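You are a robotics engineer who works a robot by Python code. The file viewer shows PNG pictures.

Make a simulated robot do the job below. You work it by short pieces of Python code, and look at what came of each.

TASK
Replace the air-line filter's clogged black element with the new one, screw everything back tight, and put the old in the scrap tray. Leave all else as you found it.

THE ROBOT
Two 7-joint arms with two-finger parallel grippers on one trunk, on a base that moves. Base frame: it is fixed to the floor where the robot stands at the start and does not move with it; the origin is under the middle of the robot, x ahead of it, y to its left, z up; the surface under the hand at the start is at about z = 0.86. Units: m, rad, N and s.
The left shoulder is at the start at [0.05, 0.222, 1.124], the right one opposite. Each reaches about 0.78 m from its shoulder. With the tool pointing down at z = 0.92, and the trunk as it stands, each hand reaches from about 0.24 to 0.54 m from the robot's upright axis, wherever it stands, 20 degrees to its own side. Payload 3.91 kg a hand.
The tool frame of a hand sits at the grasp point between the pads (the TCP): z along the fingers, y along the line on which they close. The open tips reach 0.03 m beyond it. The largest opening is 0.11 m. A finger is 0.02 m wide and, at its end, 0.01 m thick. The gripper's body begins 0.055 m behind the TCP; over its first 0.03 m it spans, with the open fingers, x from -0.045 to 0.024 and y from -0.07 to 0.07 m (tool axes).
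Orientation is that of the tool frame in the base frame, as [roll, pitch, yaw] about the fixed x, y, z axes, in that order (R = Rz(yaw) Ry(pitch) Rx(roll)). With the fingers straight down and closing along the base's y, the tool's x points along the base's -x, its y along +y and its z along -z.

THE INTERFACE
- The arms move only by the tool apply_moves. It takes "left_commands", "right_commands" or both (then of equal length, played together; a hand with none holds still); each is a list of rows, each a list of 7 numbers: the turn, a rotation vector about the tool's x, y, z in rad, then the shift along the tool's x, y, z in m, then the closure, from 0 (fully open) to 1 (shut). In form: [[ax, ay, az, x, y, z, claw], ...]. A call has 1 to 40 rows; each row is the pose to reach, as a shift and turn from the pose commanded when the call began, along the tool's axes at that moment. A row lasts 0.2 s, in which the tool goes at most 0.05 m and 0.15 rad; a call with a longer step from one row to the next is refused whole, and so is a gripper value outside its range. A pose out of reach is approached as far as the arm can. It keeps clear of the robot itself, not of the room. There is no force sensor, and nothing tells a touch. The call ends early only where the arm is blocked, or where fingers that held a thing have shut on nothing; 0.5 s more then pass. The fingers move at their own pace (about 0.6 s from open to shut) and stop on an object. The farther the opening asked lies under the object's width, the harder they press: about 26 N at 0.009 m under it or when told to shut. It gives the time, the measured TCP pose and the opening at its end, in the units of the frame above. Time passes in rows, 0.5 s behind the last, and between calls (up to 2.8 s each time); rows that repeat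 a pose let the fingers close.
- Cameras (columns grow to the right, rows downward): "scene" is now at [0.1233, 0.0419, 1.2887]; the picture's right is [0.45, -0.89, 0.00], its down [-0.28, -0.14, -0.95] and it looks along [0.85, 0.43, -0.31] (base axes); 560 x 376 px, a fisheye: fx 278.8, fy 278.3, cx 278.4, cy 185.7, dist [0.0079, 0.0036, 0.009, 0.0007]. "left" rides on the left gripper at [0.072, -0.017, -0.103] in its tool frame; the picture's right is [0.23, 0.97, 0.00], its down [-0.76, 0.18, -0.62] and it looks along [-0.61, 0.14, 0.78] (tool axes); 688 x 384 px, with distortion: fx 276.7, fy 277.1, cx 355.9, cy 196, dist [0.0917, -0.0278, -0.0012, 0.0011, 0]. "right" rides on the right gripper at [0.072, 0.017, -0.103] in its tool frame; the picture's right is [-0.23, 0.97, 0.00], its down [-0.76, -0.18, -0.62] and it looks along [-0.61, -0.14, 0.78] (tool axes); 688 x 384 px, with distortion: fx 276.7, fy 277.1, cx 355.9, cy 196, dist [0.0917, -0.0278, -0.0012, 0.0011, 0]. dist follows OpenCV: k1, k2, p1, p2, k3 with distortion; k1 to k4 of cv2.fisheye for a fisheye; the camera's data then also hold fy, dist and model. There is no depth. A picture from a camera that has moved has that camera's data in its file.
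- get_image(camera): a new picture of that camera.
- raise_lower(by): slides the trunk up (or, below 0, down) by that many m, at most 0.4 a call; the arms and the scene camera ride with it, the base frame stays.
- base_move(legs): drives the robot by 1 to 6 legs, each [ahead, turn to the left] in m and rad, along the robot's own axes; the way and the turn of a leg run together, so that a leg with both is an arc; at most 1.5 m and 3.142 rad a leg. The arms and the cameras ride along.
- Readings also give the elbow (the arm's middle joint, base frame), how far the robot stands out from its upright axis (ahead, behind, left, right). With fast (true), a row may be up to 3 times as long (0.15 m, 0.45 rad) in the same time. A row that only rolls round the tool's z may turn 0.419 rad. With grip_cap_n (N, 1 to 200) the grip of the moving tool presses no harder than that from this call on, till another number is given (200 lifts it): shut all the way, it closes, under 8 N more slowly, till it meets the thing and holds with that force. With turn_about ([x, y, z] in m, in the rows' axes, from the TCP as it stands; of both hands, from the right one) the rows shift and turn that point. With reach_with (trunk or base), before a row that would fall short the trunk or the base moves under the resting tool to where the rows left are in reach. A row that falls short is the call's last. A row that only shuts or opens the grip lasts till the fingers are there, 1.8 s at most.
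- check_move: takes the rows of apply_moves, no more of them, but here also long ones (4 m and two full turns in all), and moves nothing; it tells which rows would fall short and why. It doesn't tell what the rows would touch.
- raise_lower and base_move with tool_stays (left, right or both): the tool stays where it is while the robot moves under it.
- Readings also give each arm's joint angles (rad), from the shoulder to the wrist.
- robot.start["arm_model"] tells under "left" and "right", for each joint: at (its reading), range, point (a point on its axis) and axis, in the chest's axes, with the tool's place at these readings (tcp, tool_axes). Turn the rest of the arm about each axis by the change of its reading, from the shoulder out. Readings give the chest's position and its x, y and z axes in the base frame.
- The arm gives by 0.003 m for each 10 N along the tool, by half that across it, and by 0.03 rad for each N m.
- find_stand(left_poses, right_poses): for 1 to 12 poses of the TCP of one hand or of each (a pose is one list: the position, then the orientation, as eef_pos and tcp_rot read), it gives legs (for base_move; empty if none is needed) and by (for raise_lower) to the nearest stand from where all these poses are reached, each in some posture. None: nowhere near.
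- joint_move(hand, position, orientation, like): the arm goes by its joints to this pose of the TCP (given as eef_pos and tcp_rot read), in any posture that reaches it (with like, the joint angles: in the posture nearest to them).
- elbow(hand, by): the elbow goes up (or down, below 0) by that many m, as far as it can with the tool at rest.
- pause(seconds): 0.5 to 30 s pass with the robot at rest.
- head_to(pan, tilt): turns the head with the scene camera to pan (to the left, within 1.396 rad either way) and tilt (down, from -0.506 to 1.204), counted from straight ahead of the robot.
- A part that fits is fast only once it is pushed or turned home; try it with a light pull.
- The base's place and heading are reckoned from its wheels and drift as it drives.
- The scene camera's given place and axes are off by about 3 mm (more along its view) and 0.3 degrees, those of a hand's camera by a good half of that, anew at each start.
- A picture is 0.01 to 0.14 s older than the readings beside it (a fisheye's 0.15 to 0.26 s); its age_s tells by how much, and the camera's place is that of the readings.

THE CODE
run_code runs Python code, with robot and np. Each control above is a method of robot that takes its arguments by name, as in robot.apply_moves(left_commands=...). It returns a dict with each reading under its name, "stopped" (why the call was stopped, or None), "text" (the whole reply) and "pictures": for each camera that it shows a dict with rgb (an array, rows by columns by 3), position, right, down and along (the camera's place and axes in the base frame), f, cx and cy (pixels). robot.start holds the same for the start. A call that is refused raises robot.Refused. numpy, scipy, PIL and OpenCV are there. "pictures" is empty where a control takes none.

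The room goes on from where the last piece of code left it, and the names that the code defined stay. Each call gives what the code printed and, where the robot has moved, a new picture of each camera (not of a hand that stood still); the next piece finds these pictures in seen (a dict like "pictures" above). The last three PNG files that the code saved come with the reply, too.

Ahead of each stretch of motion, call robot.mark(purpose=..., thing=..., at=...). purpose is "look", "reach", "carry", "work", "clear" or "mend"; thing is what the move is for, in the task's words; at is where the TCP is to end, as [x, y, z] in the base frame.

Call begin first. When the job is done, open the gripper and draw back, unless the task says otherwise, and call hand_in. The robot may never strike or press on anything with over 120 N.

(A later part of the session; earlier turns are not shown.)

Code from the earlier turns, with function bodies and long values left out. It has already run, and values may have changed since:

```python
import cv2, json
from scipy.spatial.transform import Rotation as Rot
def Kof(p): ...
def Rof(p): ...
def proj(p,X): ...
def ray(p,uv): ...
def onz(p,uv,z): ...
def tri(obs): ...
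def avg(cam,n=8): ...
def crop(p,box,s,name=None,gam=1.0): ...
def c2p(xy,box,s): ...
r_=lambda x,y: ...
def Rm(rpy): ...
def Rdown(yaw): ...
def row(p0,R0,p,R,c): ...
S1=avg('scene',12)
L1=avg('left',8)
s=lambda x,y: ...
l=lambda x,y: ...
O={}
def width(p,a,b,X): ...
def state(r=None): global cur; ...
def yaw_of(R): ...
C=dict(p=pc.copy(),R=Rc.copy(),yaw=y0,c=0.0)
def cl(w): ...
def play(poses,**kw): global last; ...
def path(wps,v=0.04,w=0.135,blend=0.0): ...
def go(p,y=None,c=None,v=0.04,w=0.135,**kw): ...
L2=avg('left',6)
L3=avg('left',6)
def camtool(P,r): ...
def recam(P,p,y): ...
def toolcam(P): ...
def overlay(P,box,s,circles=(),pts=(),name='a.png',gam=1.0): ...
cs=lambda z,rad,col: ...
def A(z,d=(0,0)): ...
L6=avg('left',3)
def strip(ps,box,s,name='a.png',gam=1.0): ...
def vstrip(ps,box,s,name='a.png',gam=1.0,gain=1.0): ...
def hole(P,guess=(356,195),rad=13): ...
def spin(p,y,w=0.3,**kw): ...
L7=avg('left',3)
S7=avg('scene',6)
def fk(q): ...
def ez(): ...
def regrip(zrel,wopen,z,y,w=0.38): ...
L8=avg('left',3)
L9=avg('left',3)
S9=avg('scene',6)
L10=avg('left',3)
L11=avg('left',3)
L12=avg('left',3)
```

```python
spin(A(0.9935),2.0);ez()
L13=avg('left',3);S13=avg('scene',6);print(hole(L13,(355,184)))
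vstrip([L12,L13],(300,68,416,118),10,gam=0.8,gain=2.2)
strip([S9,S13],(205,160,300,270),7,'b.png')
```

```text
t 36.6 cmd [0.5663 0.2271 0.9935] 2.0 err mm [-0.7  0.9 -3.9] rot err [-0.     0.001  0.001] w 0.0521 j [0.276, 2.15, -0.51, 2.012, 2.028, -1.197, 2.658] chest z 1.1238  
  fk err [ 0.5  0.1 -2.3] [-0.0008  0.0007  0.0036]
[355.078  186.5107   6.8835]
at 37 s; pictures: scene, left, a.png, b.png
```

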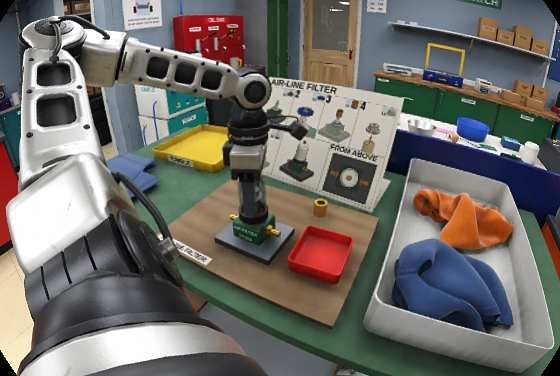

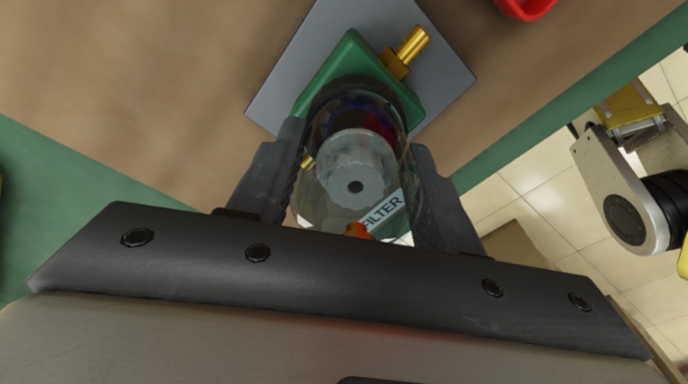

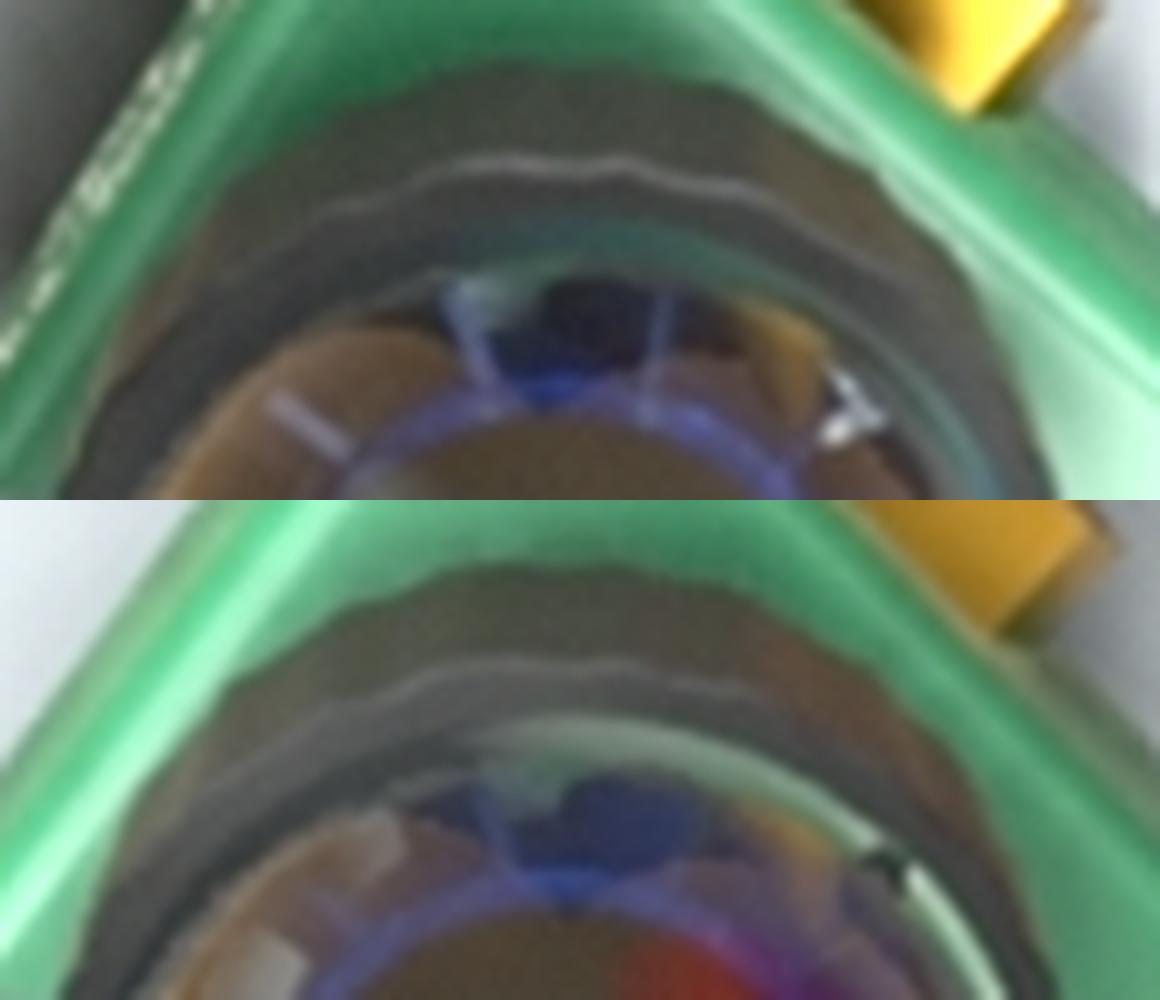

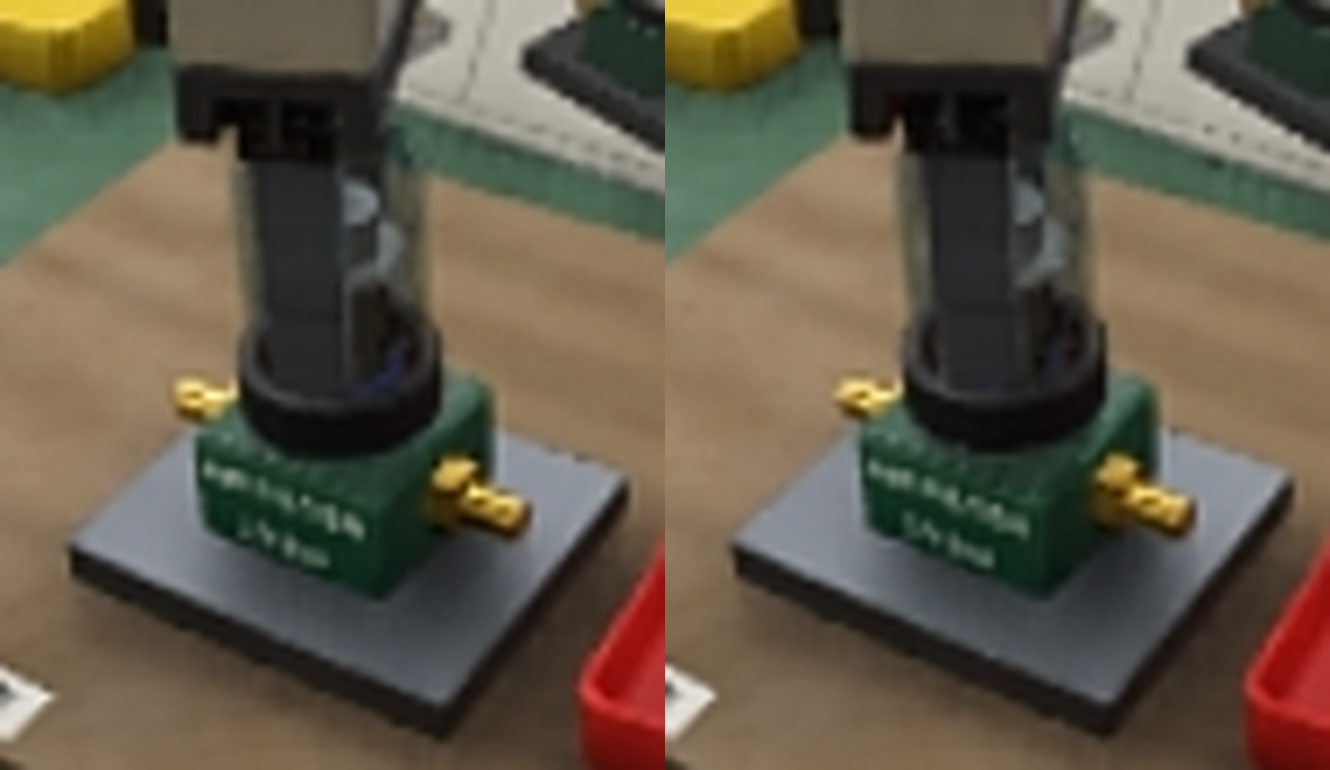

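```python
regrip(0.9905,0.064,0.9903,-3.55);ez()
L14=avg('left',3);print(hole(L14,(355,186)))
spin(A(0.9945),-0.7);ez()
L15=avg('left',3);S15=avg('scene',6);print(hole(L15,(355,183)))
vstrip([L14,L15],(300,68,416,118),10,gam=0.8,gain=2.2)
strip([S13,S15],(205,160,300,270),7,'b.png')
```

```text
t 41.6 cmd [0.5663 0.2271 0.9903] -3.55 err mm [-1.1  0.6  0.1] rot err [ 0.     0.002 -0.005] w 0.0525 j [0.756, 1.862, -0.721, 2.016, 1.785, -1.531, -2.779] chest z 1.1237  
  fk err [-0.4  0.6  0.2] [ 0.0002  0.0002 -0.0032]
[356.0384 184.4276   7.1534]
t 44.2 cmd [0.5663 0.2271 0.9945] -0.7 err mm [0.  0.2 0.6] rot err [ 0.001 -0.002  0.002] w 0.0525 j [0.562, 1.943, -0.59, 2.009, 1.855, -1.443, 0.047] chest z 1.1237  
  fk err [0.9 0.9 0.8] [ 0.0013 -0.0023  0.0011]
[354.2796 181.0721   6.8844]
at 44 s; pictures: scene, left, a.png, b.png
```

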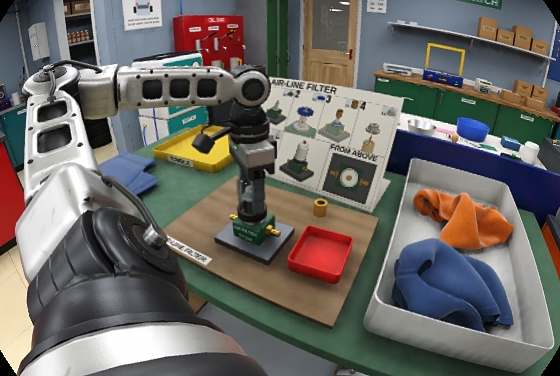

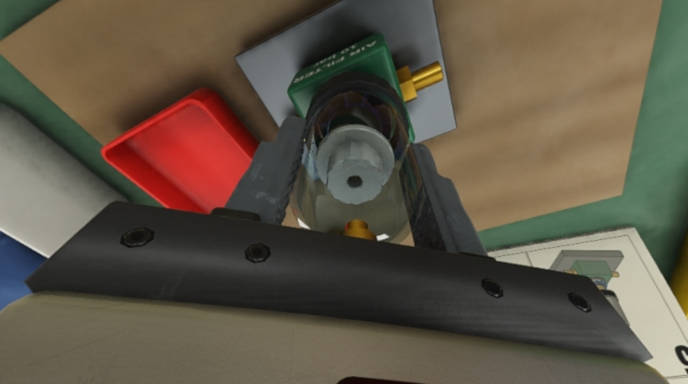

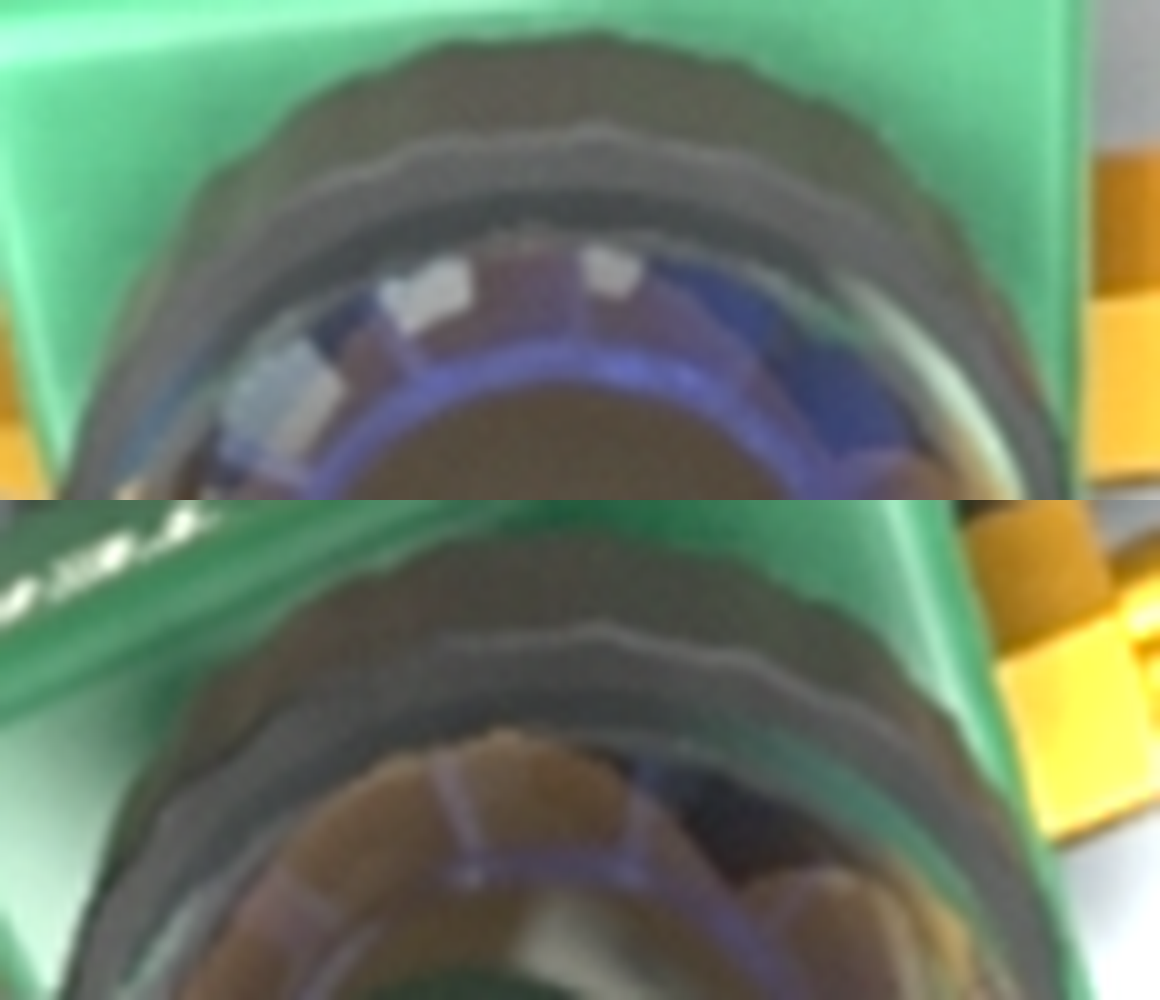

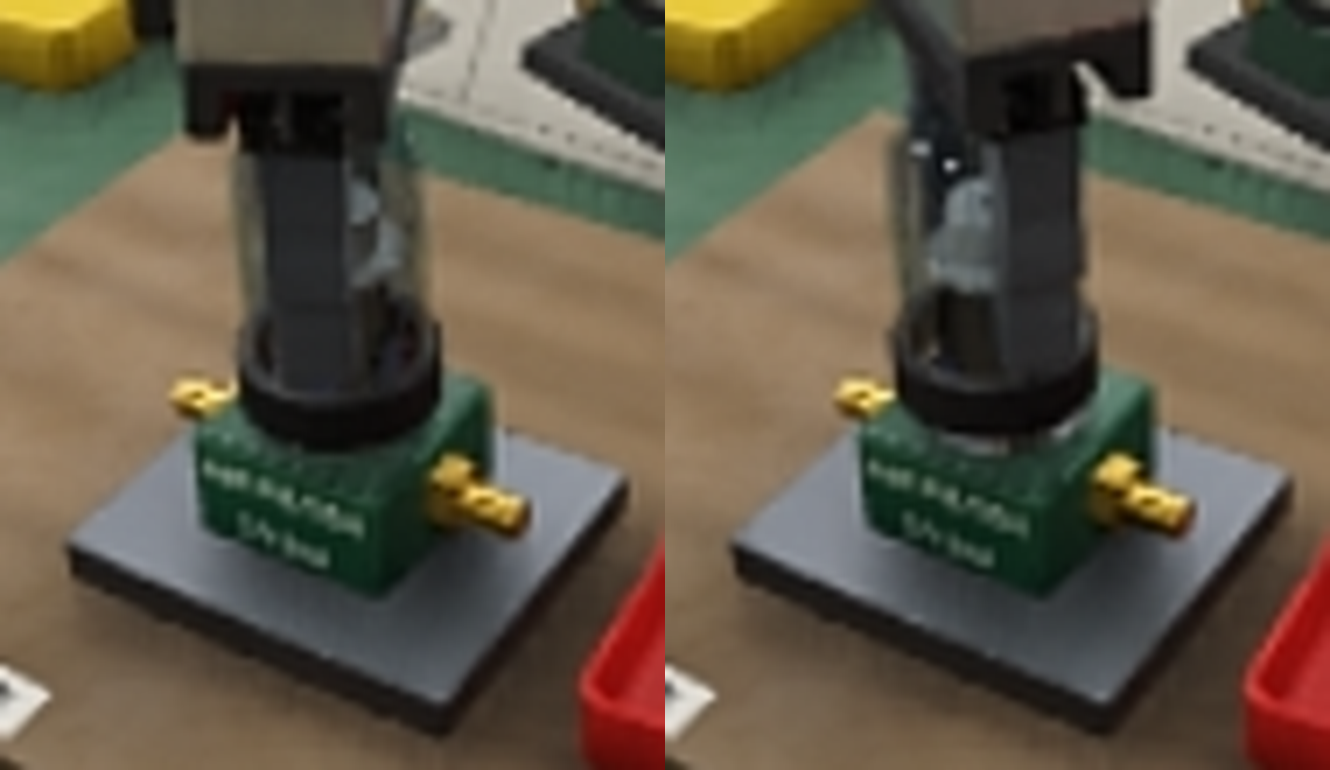

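```python
def corner(P,uv,w=4):
    g=P['rgb'].astype(np.float32);g=(g[...,0]-g[...,1]*0.8).astype(np.float32)
    c=cv2.cornerSubPix(g,np.array([[uv]],np.float32),(w,w),(-1,-1),(3,50,1e-3))[0,0];return (P,c.astype(float))
ob=[corner(L15,(622,195)),corner(L1,(612,153)),corner(L7,(27,157)),corner(L9,(2,124))]
print([o[1] for o in ob]);print('board FL',tri(ob[:3]))
ob=[corner(L12,(118,193)),corner(L2,(252,206)),corner(L3,(549,176)),corner(S1,(333,326))]
print([o[1] for o in ob]);print('board NR',tri(ob))
print('plate FR',tri([(L6,(476,96)),O['pFR'][1],(L2,(394,134)),O['pFR'][0]]))
print('plate NR',tri([(L15,(235,57)),O['pNR'][1],(L2,(300,120)),(L12,(247,120)),O['pNR'][0]]))
cs=lambda z,rad,col:([0.5657,0.2277,z],rad,col)
overlay(S1,(205,160,365,290),7,[cs(.942,.028,'yellow'),cs(.926,.028,'yellow'),([.707,.1317,.902],.0155,'red'),([.707,.1317,.872],.0155,'red')],pts=[[0.506,0.1666,z] for z in (.886,.872)])
```

```text
[array([621.3605, 194.329 ]), array([611.5392, 152.8889]), array([ 26.1793, 155.0087]), array([  2.8915, 124.4793])]
board FL (array([0.7836, 0.4154, 0.8674]), [array([ 0. , -0.7]), array([-0.5,  1.1]), array([1.8, 0.8])])
[array([116.3951, 193.3622]), array([251.7373, 205.7792]), array([550.2491, 175.5517]), array([332.3958, 326.428 ])]
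board NR (array([0.4304, 0.0138, 0.8705]), [array([ 0.8, -1.2]), array([1.1, 0.4]), array([-1. ,  1.8]), array([ 0.7, -0.1])])
plate FR (array([0.617 , 0.1583, 0.8843]), [array([-4.4,  2.3]), array([-0.6,  1.2]), array([ 0.7, -1.2]), array([ 0.7, -0.3])])
plate NR (array([0.5062, 0.1657, 0.8872]), [array([ 0.8, -0.6]), array([-0.6,  0.7]), array([-0.9, -1.2]), array([-0.5,  0.4]), array([ 0.5, -0.3])])
at 44 s; pictures: a.png
```

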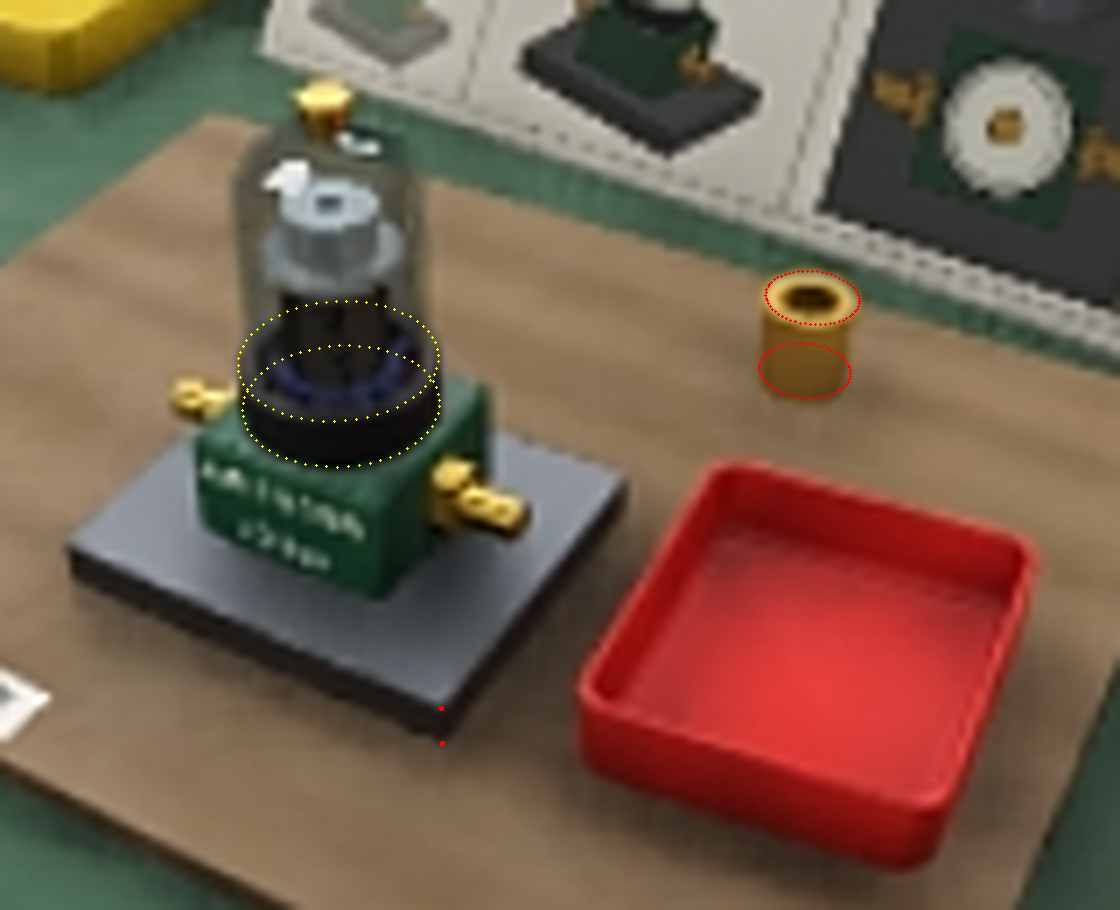

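```python
BW=np.array([0.645,0.36])
def B(z): return np.array([BW[0],BW[1],z])
robot.mark(purpose='carry',thing='filter bowl',at=list(B(0.93)))
y=C['yaw']
def chain(*segs):
    """segs: (wps,v,w,blend) played as one list of rows"""
    sv=dict(C);out=[]
    for wps,v,w,b in segs:
        out+=path(wps,v,w,b);p,yy,c=wps[-1];C.update(p=np.array(p,float),yaw=yy,c=c)
    C.update(sv);return out
play(path([(A(1.085),y,1),(B(1.075),y,1),(B(0.936),y,1)],v=0.028,blend=0.8));ez()
S16=avg('scene',6);L16=avg('left',3)
crop(S16,(160,130,300,270),7,'a.png')
```

```text
t 45.6 cmd [0.645 0.36  0.936] -0.7 err mm [ -60.4 -101.4  145.5] rot err [-0.003 -0.003 -0.005] w 0.0 j [0.55, 1.951, -0.349, 1.792, 1.943, -1.714, -0.091] chest z 1.1237 STOP stopped in row 6 (left hand): the held thing left the tool; the commanded pose is now the measured one
  fk err [ -59.8 -102.4  146.2] [-0.0041 -0.0009 -0.0024]
at 46 s; pictures: scene, left, a.png
```

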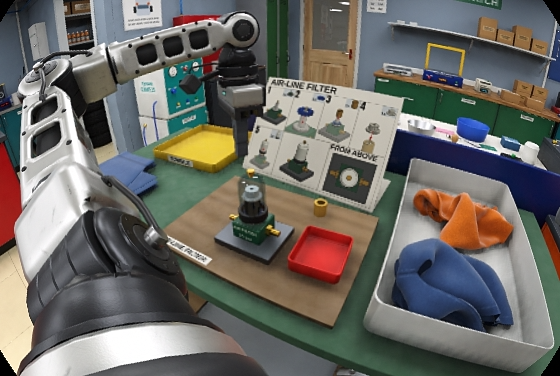

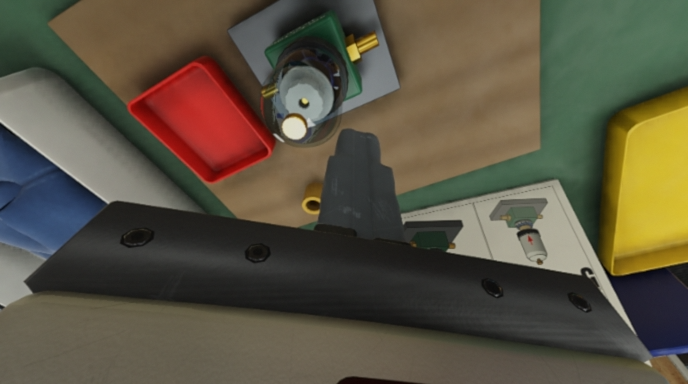

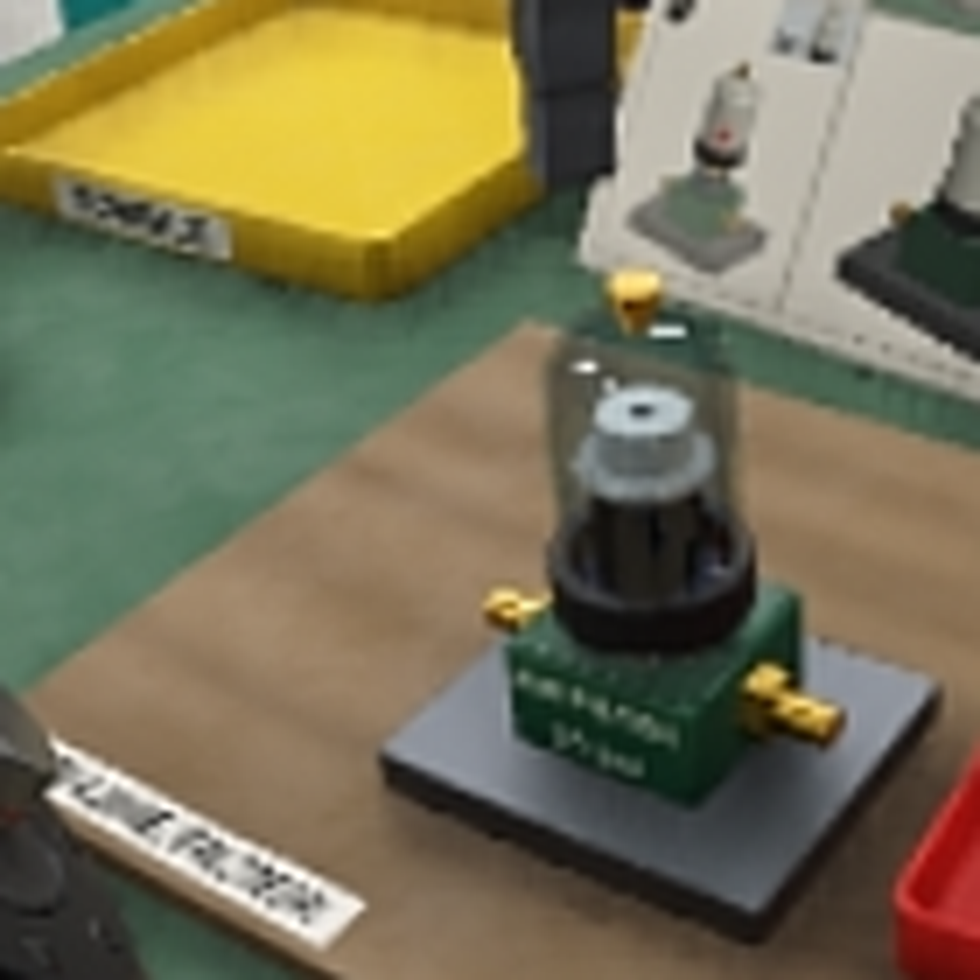

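```python
print(last['text'])
C.update(p=np.array(last['left_eef_pos']),R=Rm(last['left_tcp_rot']));C['yaw']=yaw_of(C['R']);print(C)
print(fk(last['left_joint angles']))
strip([S1,S13,S15,S16],(232,160,276,235),8,'a.png',gam=0.8)
crop(L16,(250,10,380,160),7,'b.png',gam=0.8)
strip([L13,L14,L15],(280,60,430,250),3.3,'c.png',gam=0.7)
```

```text
time: 45.6
left_eef_pos: [0.5846, 0.2586, 1.0815]
left_tcp_rot: [-3.141, 0.004, 2.437]
left_grip_width: 0.0
left_joint angles: [0.55, 1.951, -0.349, 1.792, 1.943, -1.714, -0.091]
left_elbow: [0.3412, 0.4072, 1.2223]
right_eef_pos: [0.4098, -0.2494, 1.1701]
right_tcp_rot: [3.141, 0.001, 2.61]
right_grip_width: 0.1101
right_joint angles: [1.923, 0.244, -1.236, 1.447, -1.251, 2.011, -1.808]
right_elbow: [0.2188, -0.4236, 1.23]
left joints allow a turn about the tool's z of: [2.967, -3.491]
trunk travel left (down, up): [-0.366, 0.116]
robot x, y, heading: [0.0803, -0.019, -0.53]
stands out: [0.447, 0.293, 0.564, 0.343]
chest position: [0.0768, -0.0209, 1.1237]
chest axes: [[0.8628, -0.5056, 0.0001], [0.5056, 0.8628, -0.0002], [0.0001, 0.0002, 1.0]]
head pan, tilt: [0.97, 0.552]
stopped in row 6 (left hand): the held thing left the tool; the commanded pose is now the measured one
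{'p': array([0.5846, 0.2586, 1.0815]), 'R': array([[-0.7619,  0.6477,  0.0027],
       [ 0.6477,  0.7619, -0.003 ],
       [-0.004 , -0.0006, -1.    ]]), 'yaw': np.float64(-0.7045926535897934), 'c': np.float64(1.0)}
(array([0.5852, 0.2576, 1.0822]), array([[-0.7633,  0.6461,  0.0009],
       [ 0.6461,  0.7633, -0.0041],
       [-0.0033, -0.0025, -1.    ]]))
at 46 s; pictures: a.png, b.png, c.png
```

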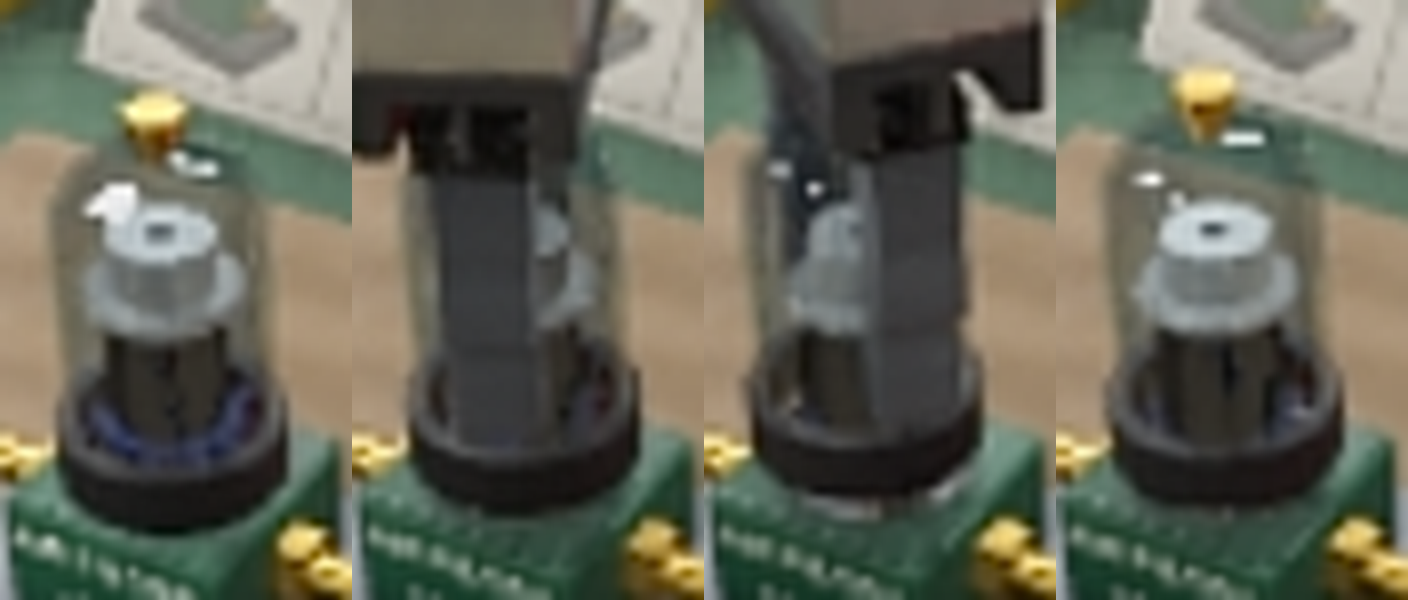

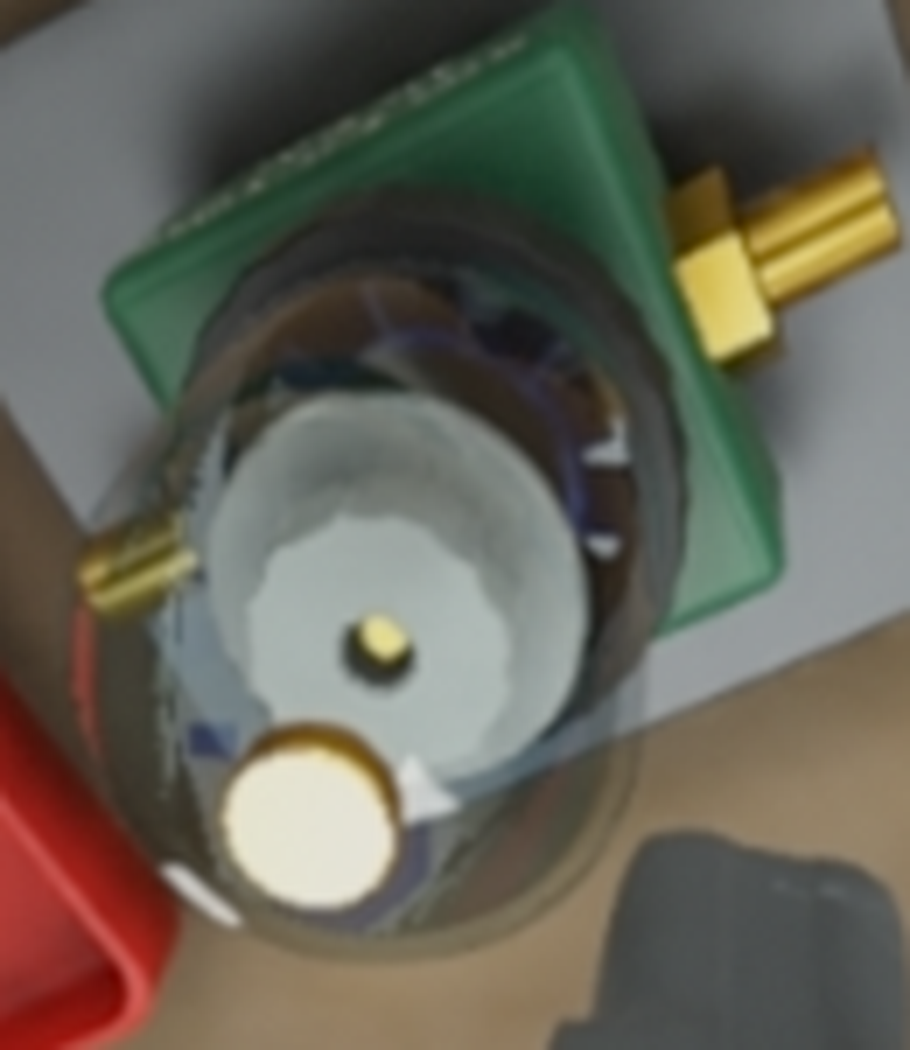

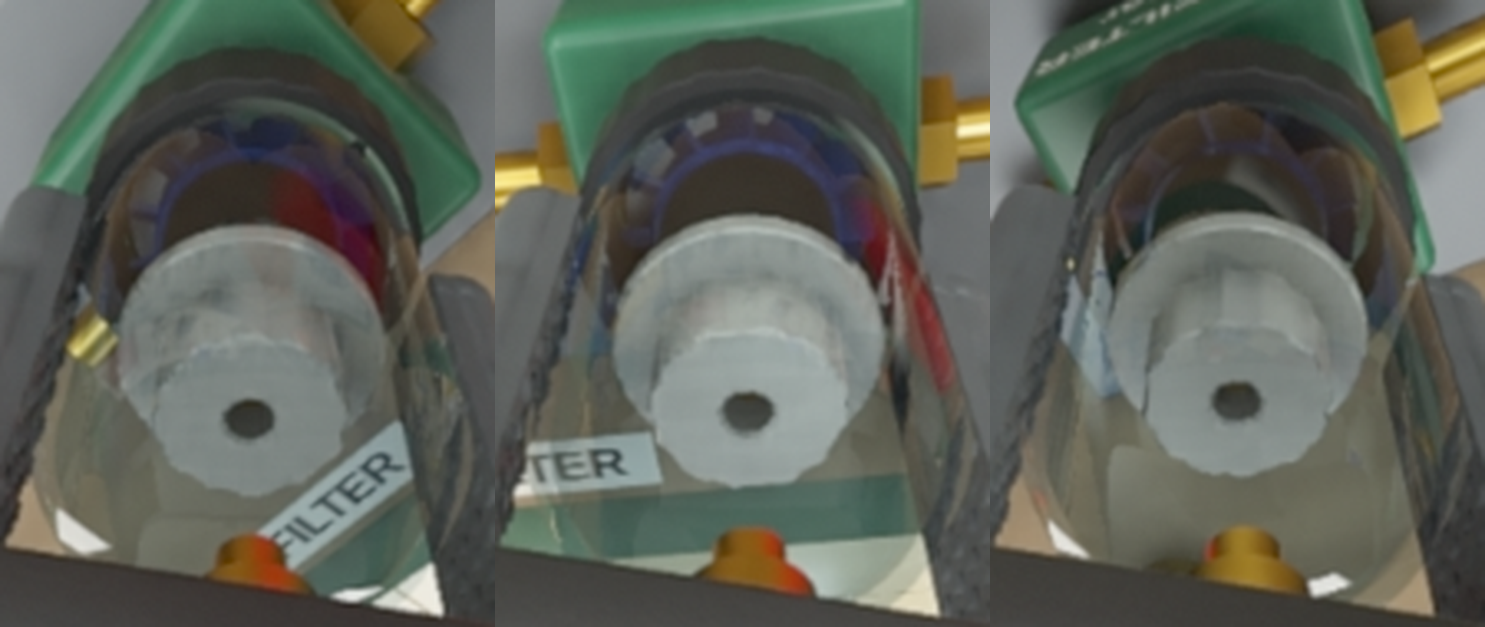

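```python
pf,Rf=fk(last['left_joint angles'])
C.update(p=np.array([0.5846,0.258,1.082]),R=Rot.from_matrix([Rf,C['R']]).mean().as_matrix())
robot.mark(purpose='mend',thing='filter bowl',at=list(A(0.990)))
c=cl(0.068)
play([(np.array([0.578,0.247,1.081]),-0.7,c),(A(1.075,(0.002,0.003)),-0.7,c),(A(1.06),-0.7,c),(A(1.035),-0.7,c),(A(1.01),-0.7,c),(A(0.995),-0.7,c),(A(0.990),-0.7,c)]);ez()
L17=avg('left',6);print(hole(L17,(355,186)))
strip([L11,L17],(280,60,430,250),4.5,'c.png',gam=0.7)
```

```text
t 47.5 cmd [0.5663 0.2271 0.99  ] -0.7 err mm [0.2 1.2 0.7] rot err [-0.002 -0.001 -0.003] w 0.0683 j [0.579, 1.932, -0.613, 2.009, 1.843, -1.44, 0.044] chest z 1.1237  
  fk err [1.3 1.2 0.9] [-0.0016 -0.0018 -0.0024]
[353.8465 186.3939   6.8824]
at 47 s; pictures: scene, left, c.png
```

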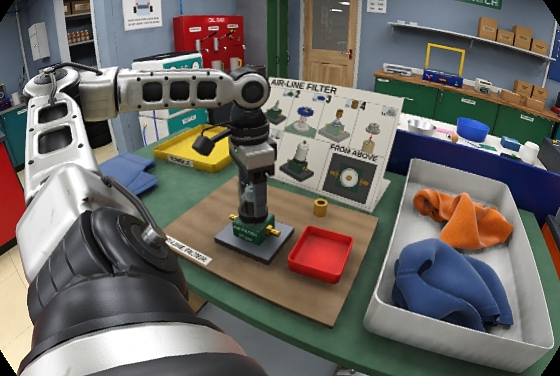

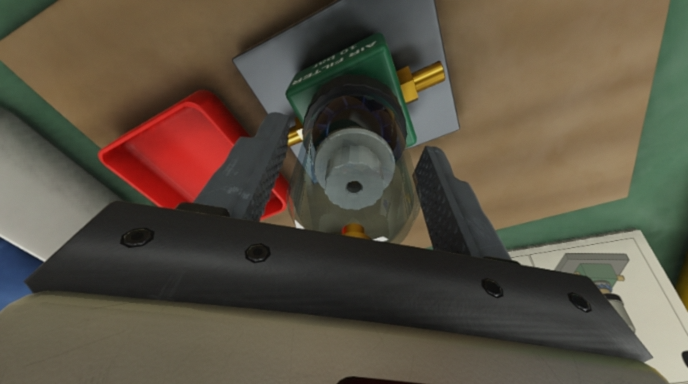

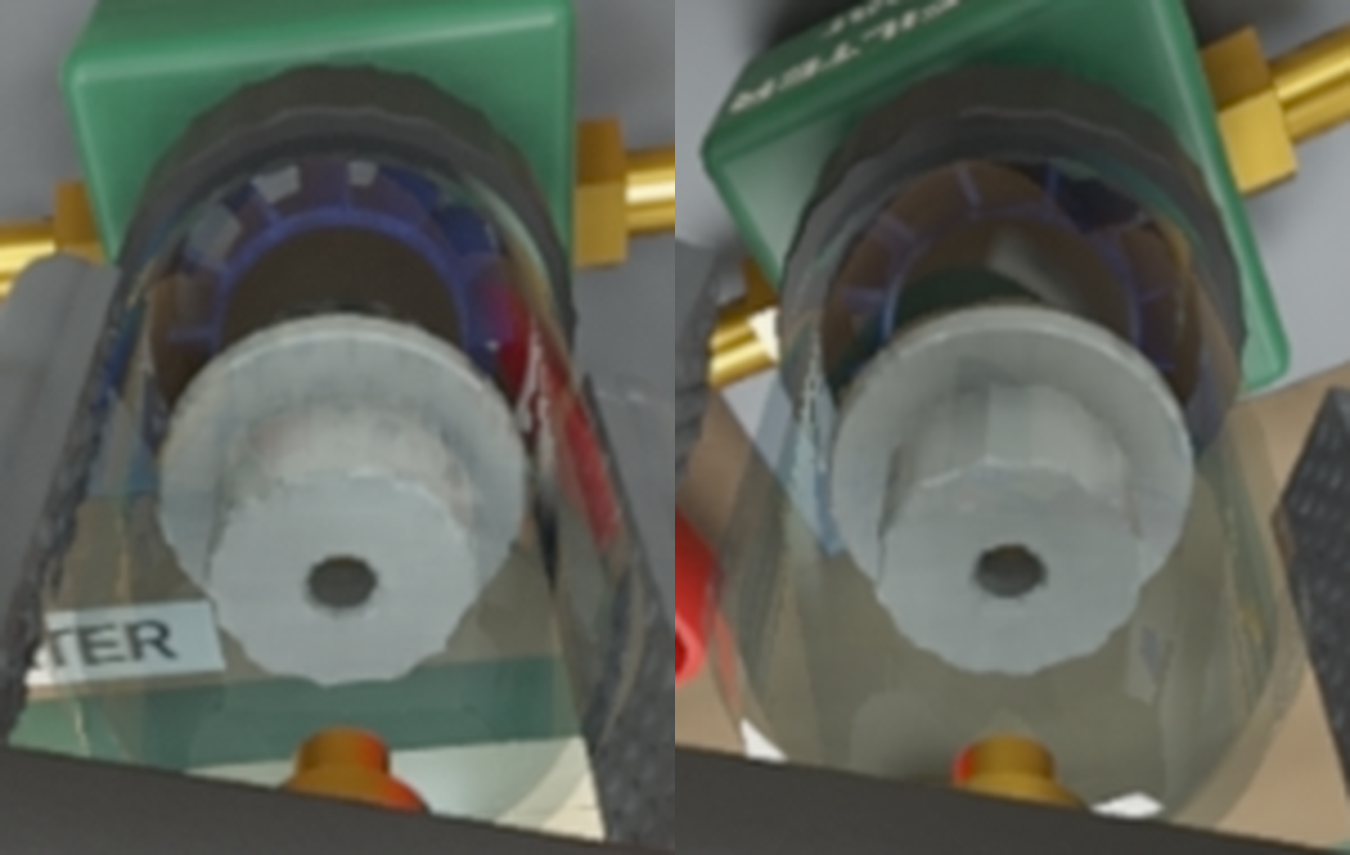

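```python
AX=np.array([0.5659,0.2265])
play([(A(0.990),-0.7,c),(A(0.990),-0.7,1.0),(A(0.992),-0.7,1.0),(A(0.995),-0.7,1.0),(A(0.998),-0.7,1.0)]);ez()
L18=avg('left',6);S18=avg('scene',6);print(hole(L18,(355,178)))
strip([L17,L18],(280,60,430,250),4.5,'c.png',gam=0.7)
strip([S15,S16,S18],(232,160,276,235),9,'a.png',gam=0.8)
```

```text
t 49.2 cmd [0.5659 0.2265 0.998 ] -0.7 err mm [-0.5  0.5 -0.4] rot err [-0.001 -0.004 -0.003] w 0.0518 j [0.583, 1.936, -0.593, 2.011, 1.854, -1.459, 0.049] chest z 1.1238  
  fk err [0.5 0.4 0.1] [-0.0017 -0.0031 -0.0018]
[357.5196 177.2547   6.9027]
at 49 s; pictures: scene, left, c.png, a.png
```

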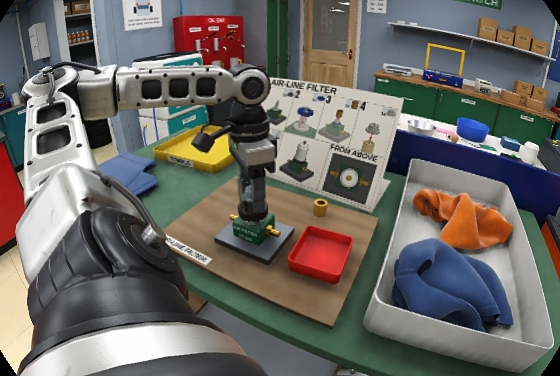

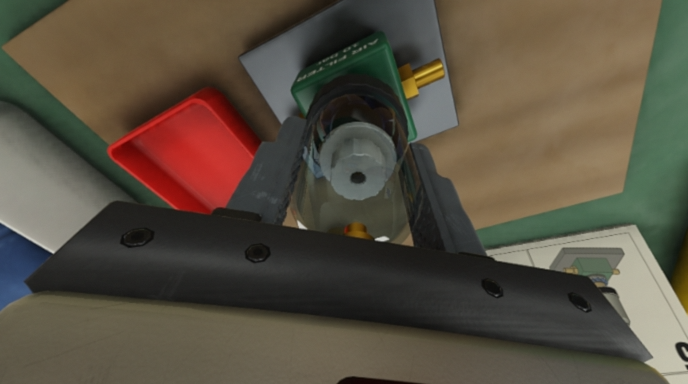

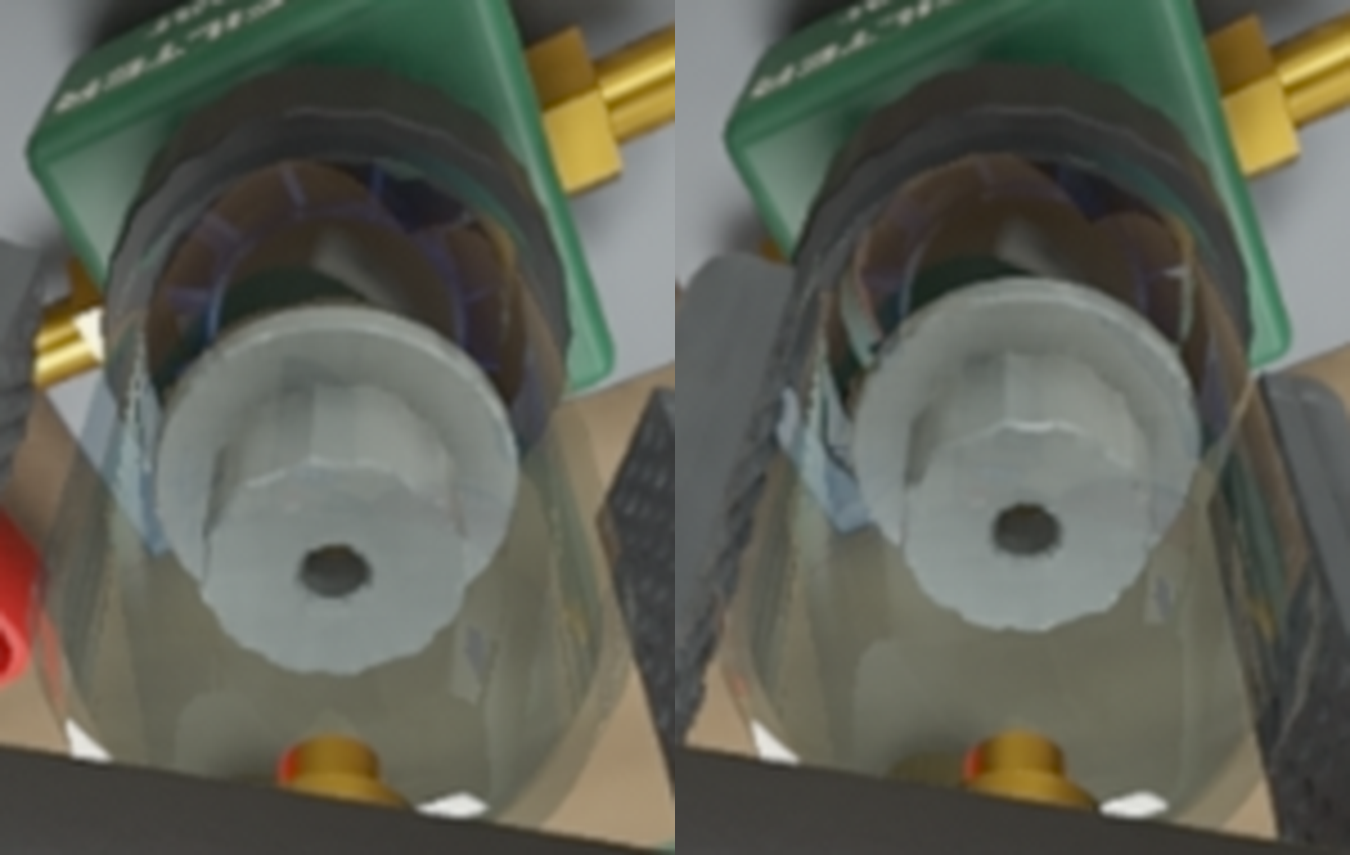

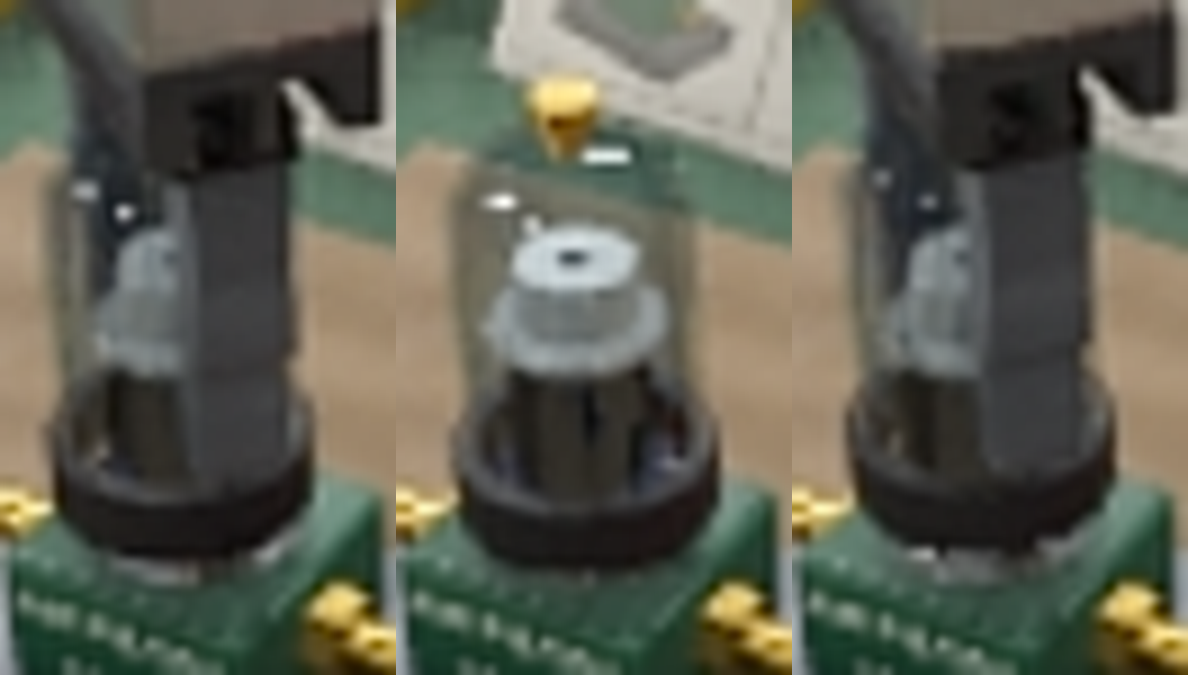

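```python
AX=np.array([0.5662,0.2269])
play([(A(1.001),-0.7,1.0),(A(1.004),-0.7,1.0),(A(1.006),-0.7,1.0)]);ez()
L19=avg('left',6);S19=avg('scene',6);print(hole(L19,(355,168)))
strip([L18,L19],(280,60,430,250),4.5,'c.png',gam=0.7)
strip([S18,S19],(232,160,276,235),9,'a.png',gam=0.8)
```

```text
t 50.0 cmd [0.5662 0.2269 1.006 ] -0.7 err mm [-0.4 -1.2 -0.7] rot err [-0.001 -0.004 -0.003] w 0.0518 j [0.583, 1.934, -0.564, 2.004, 1.866, -1.487, 0.051] chest z 1.1237  
  fk err [ 0.3 -1.2  0.3] [-0.0024 -0.0018 -0.0017]
[358.7143 166.3769   6.5764]
at 50 s; pictures: scene, left, c.png, a.png
```

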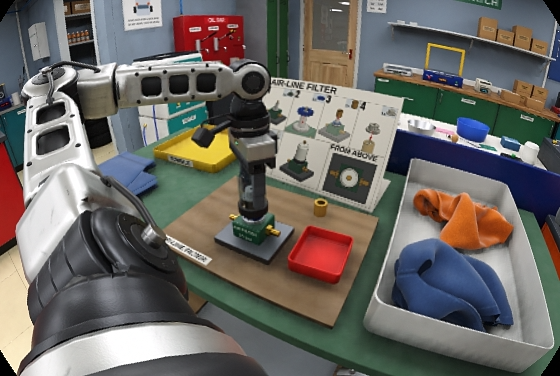

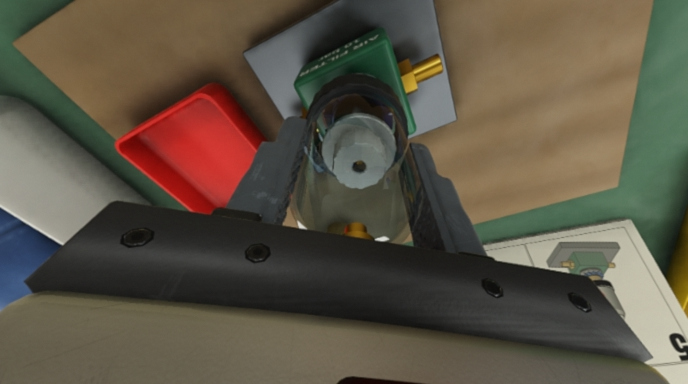

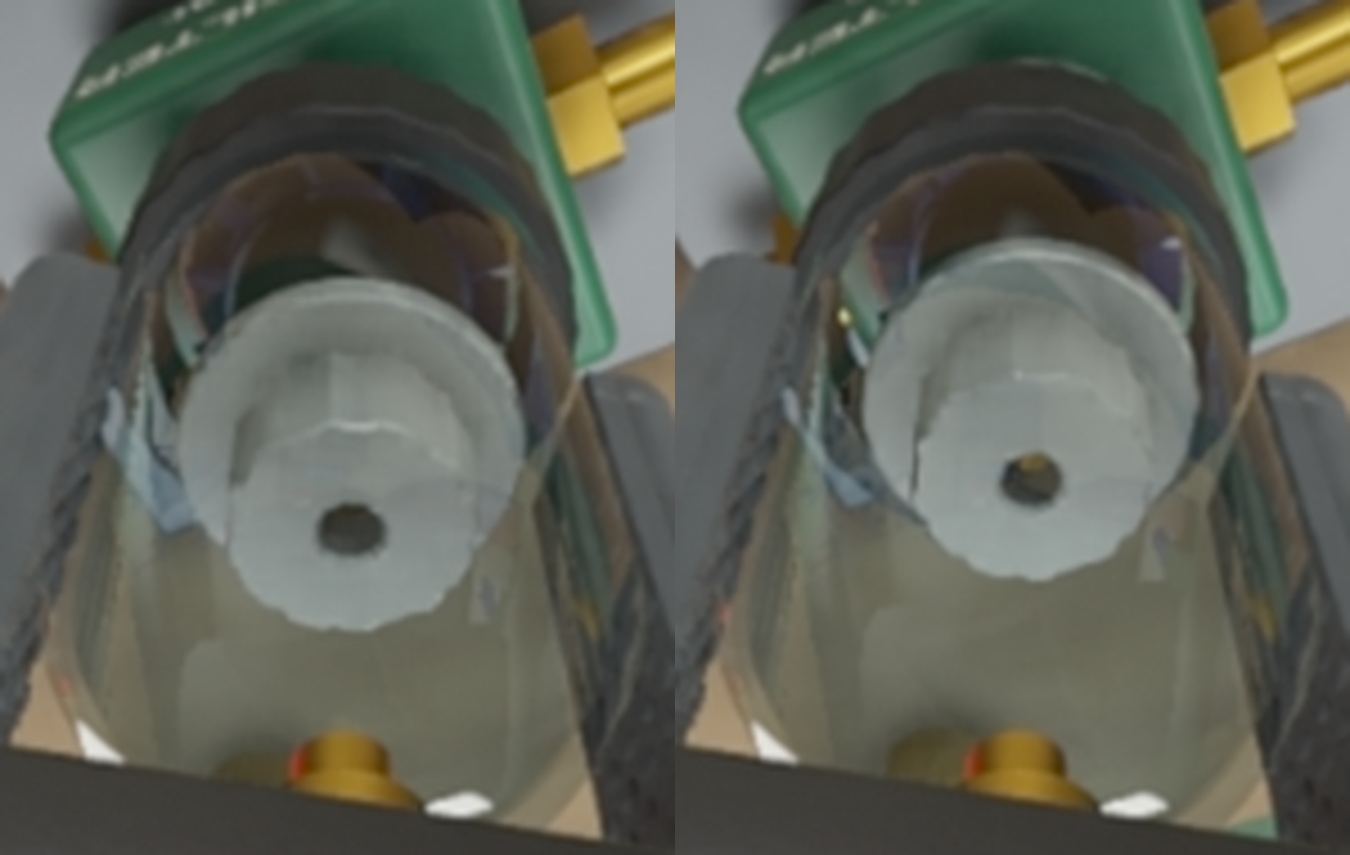

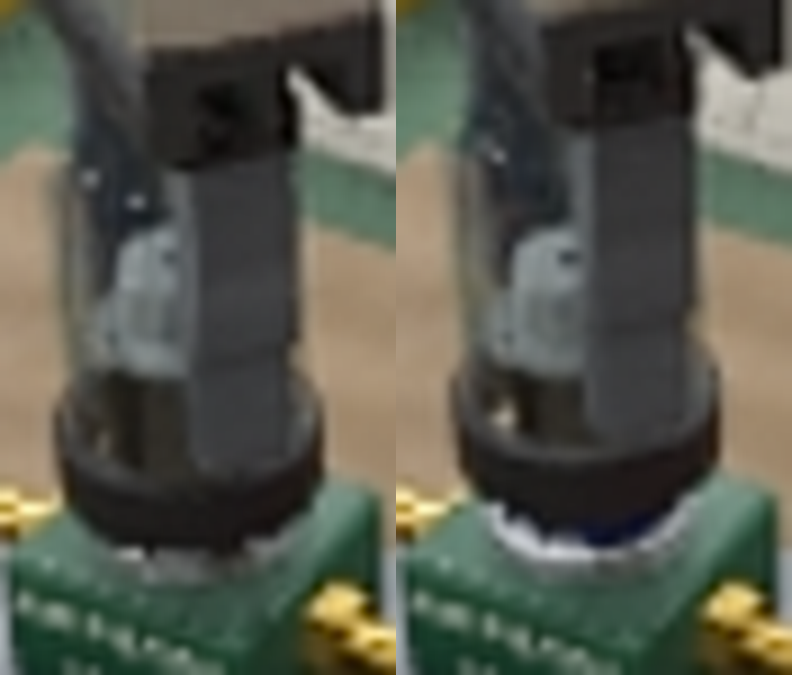

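```python
robot.mark(purpose='carry',thing='filter bowl',at=list(B(0.93)))
d=(0.0007,0.0012)
play([(A(z,d),-0.7,1.0) for z in (1.011,1.018,1.026,1.034,1.042,1.052,1.062,1.068)]);ez()
L20=avg('left',6);S20=avg('scene',6)
strip([L19,L20],(280,20,430,250),4,'c.png',gam=0.7)
strip([S19,S20],(225,140,285,235),9,'a.png',gam=0.8)
```

```text
t 52.0 cmd [0.5669 0.2281 1.068 ] -0.7 err mm [-1.8 -1.   0.1] rot err [-0.001 -0.004 -0.003] w 0.0518 j [0.569, 1.944, -0.36, 1.93, 1.95, -1.674, 0.038] chest z 1.1237  
  fk err [-1.6 -0.2  0.2] [-0.0019 -0.0016 -0.002 ]
at 52 s; pictures: scene, left, c.png, a.png
```

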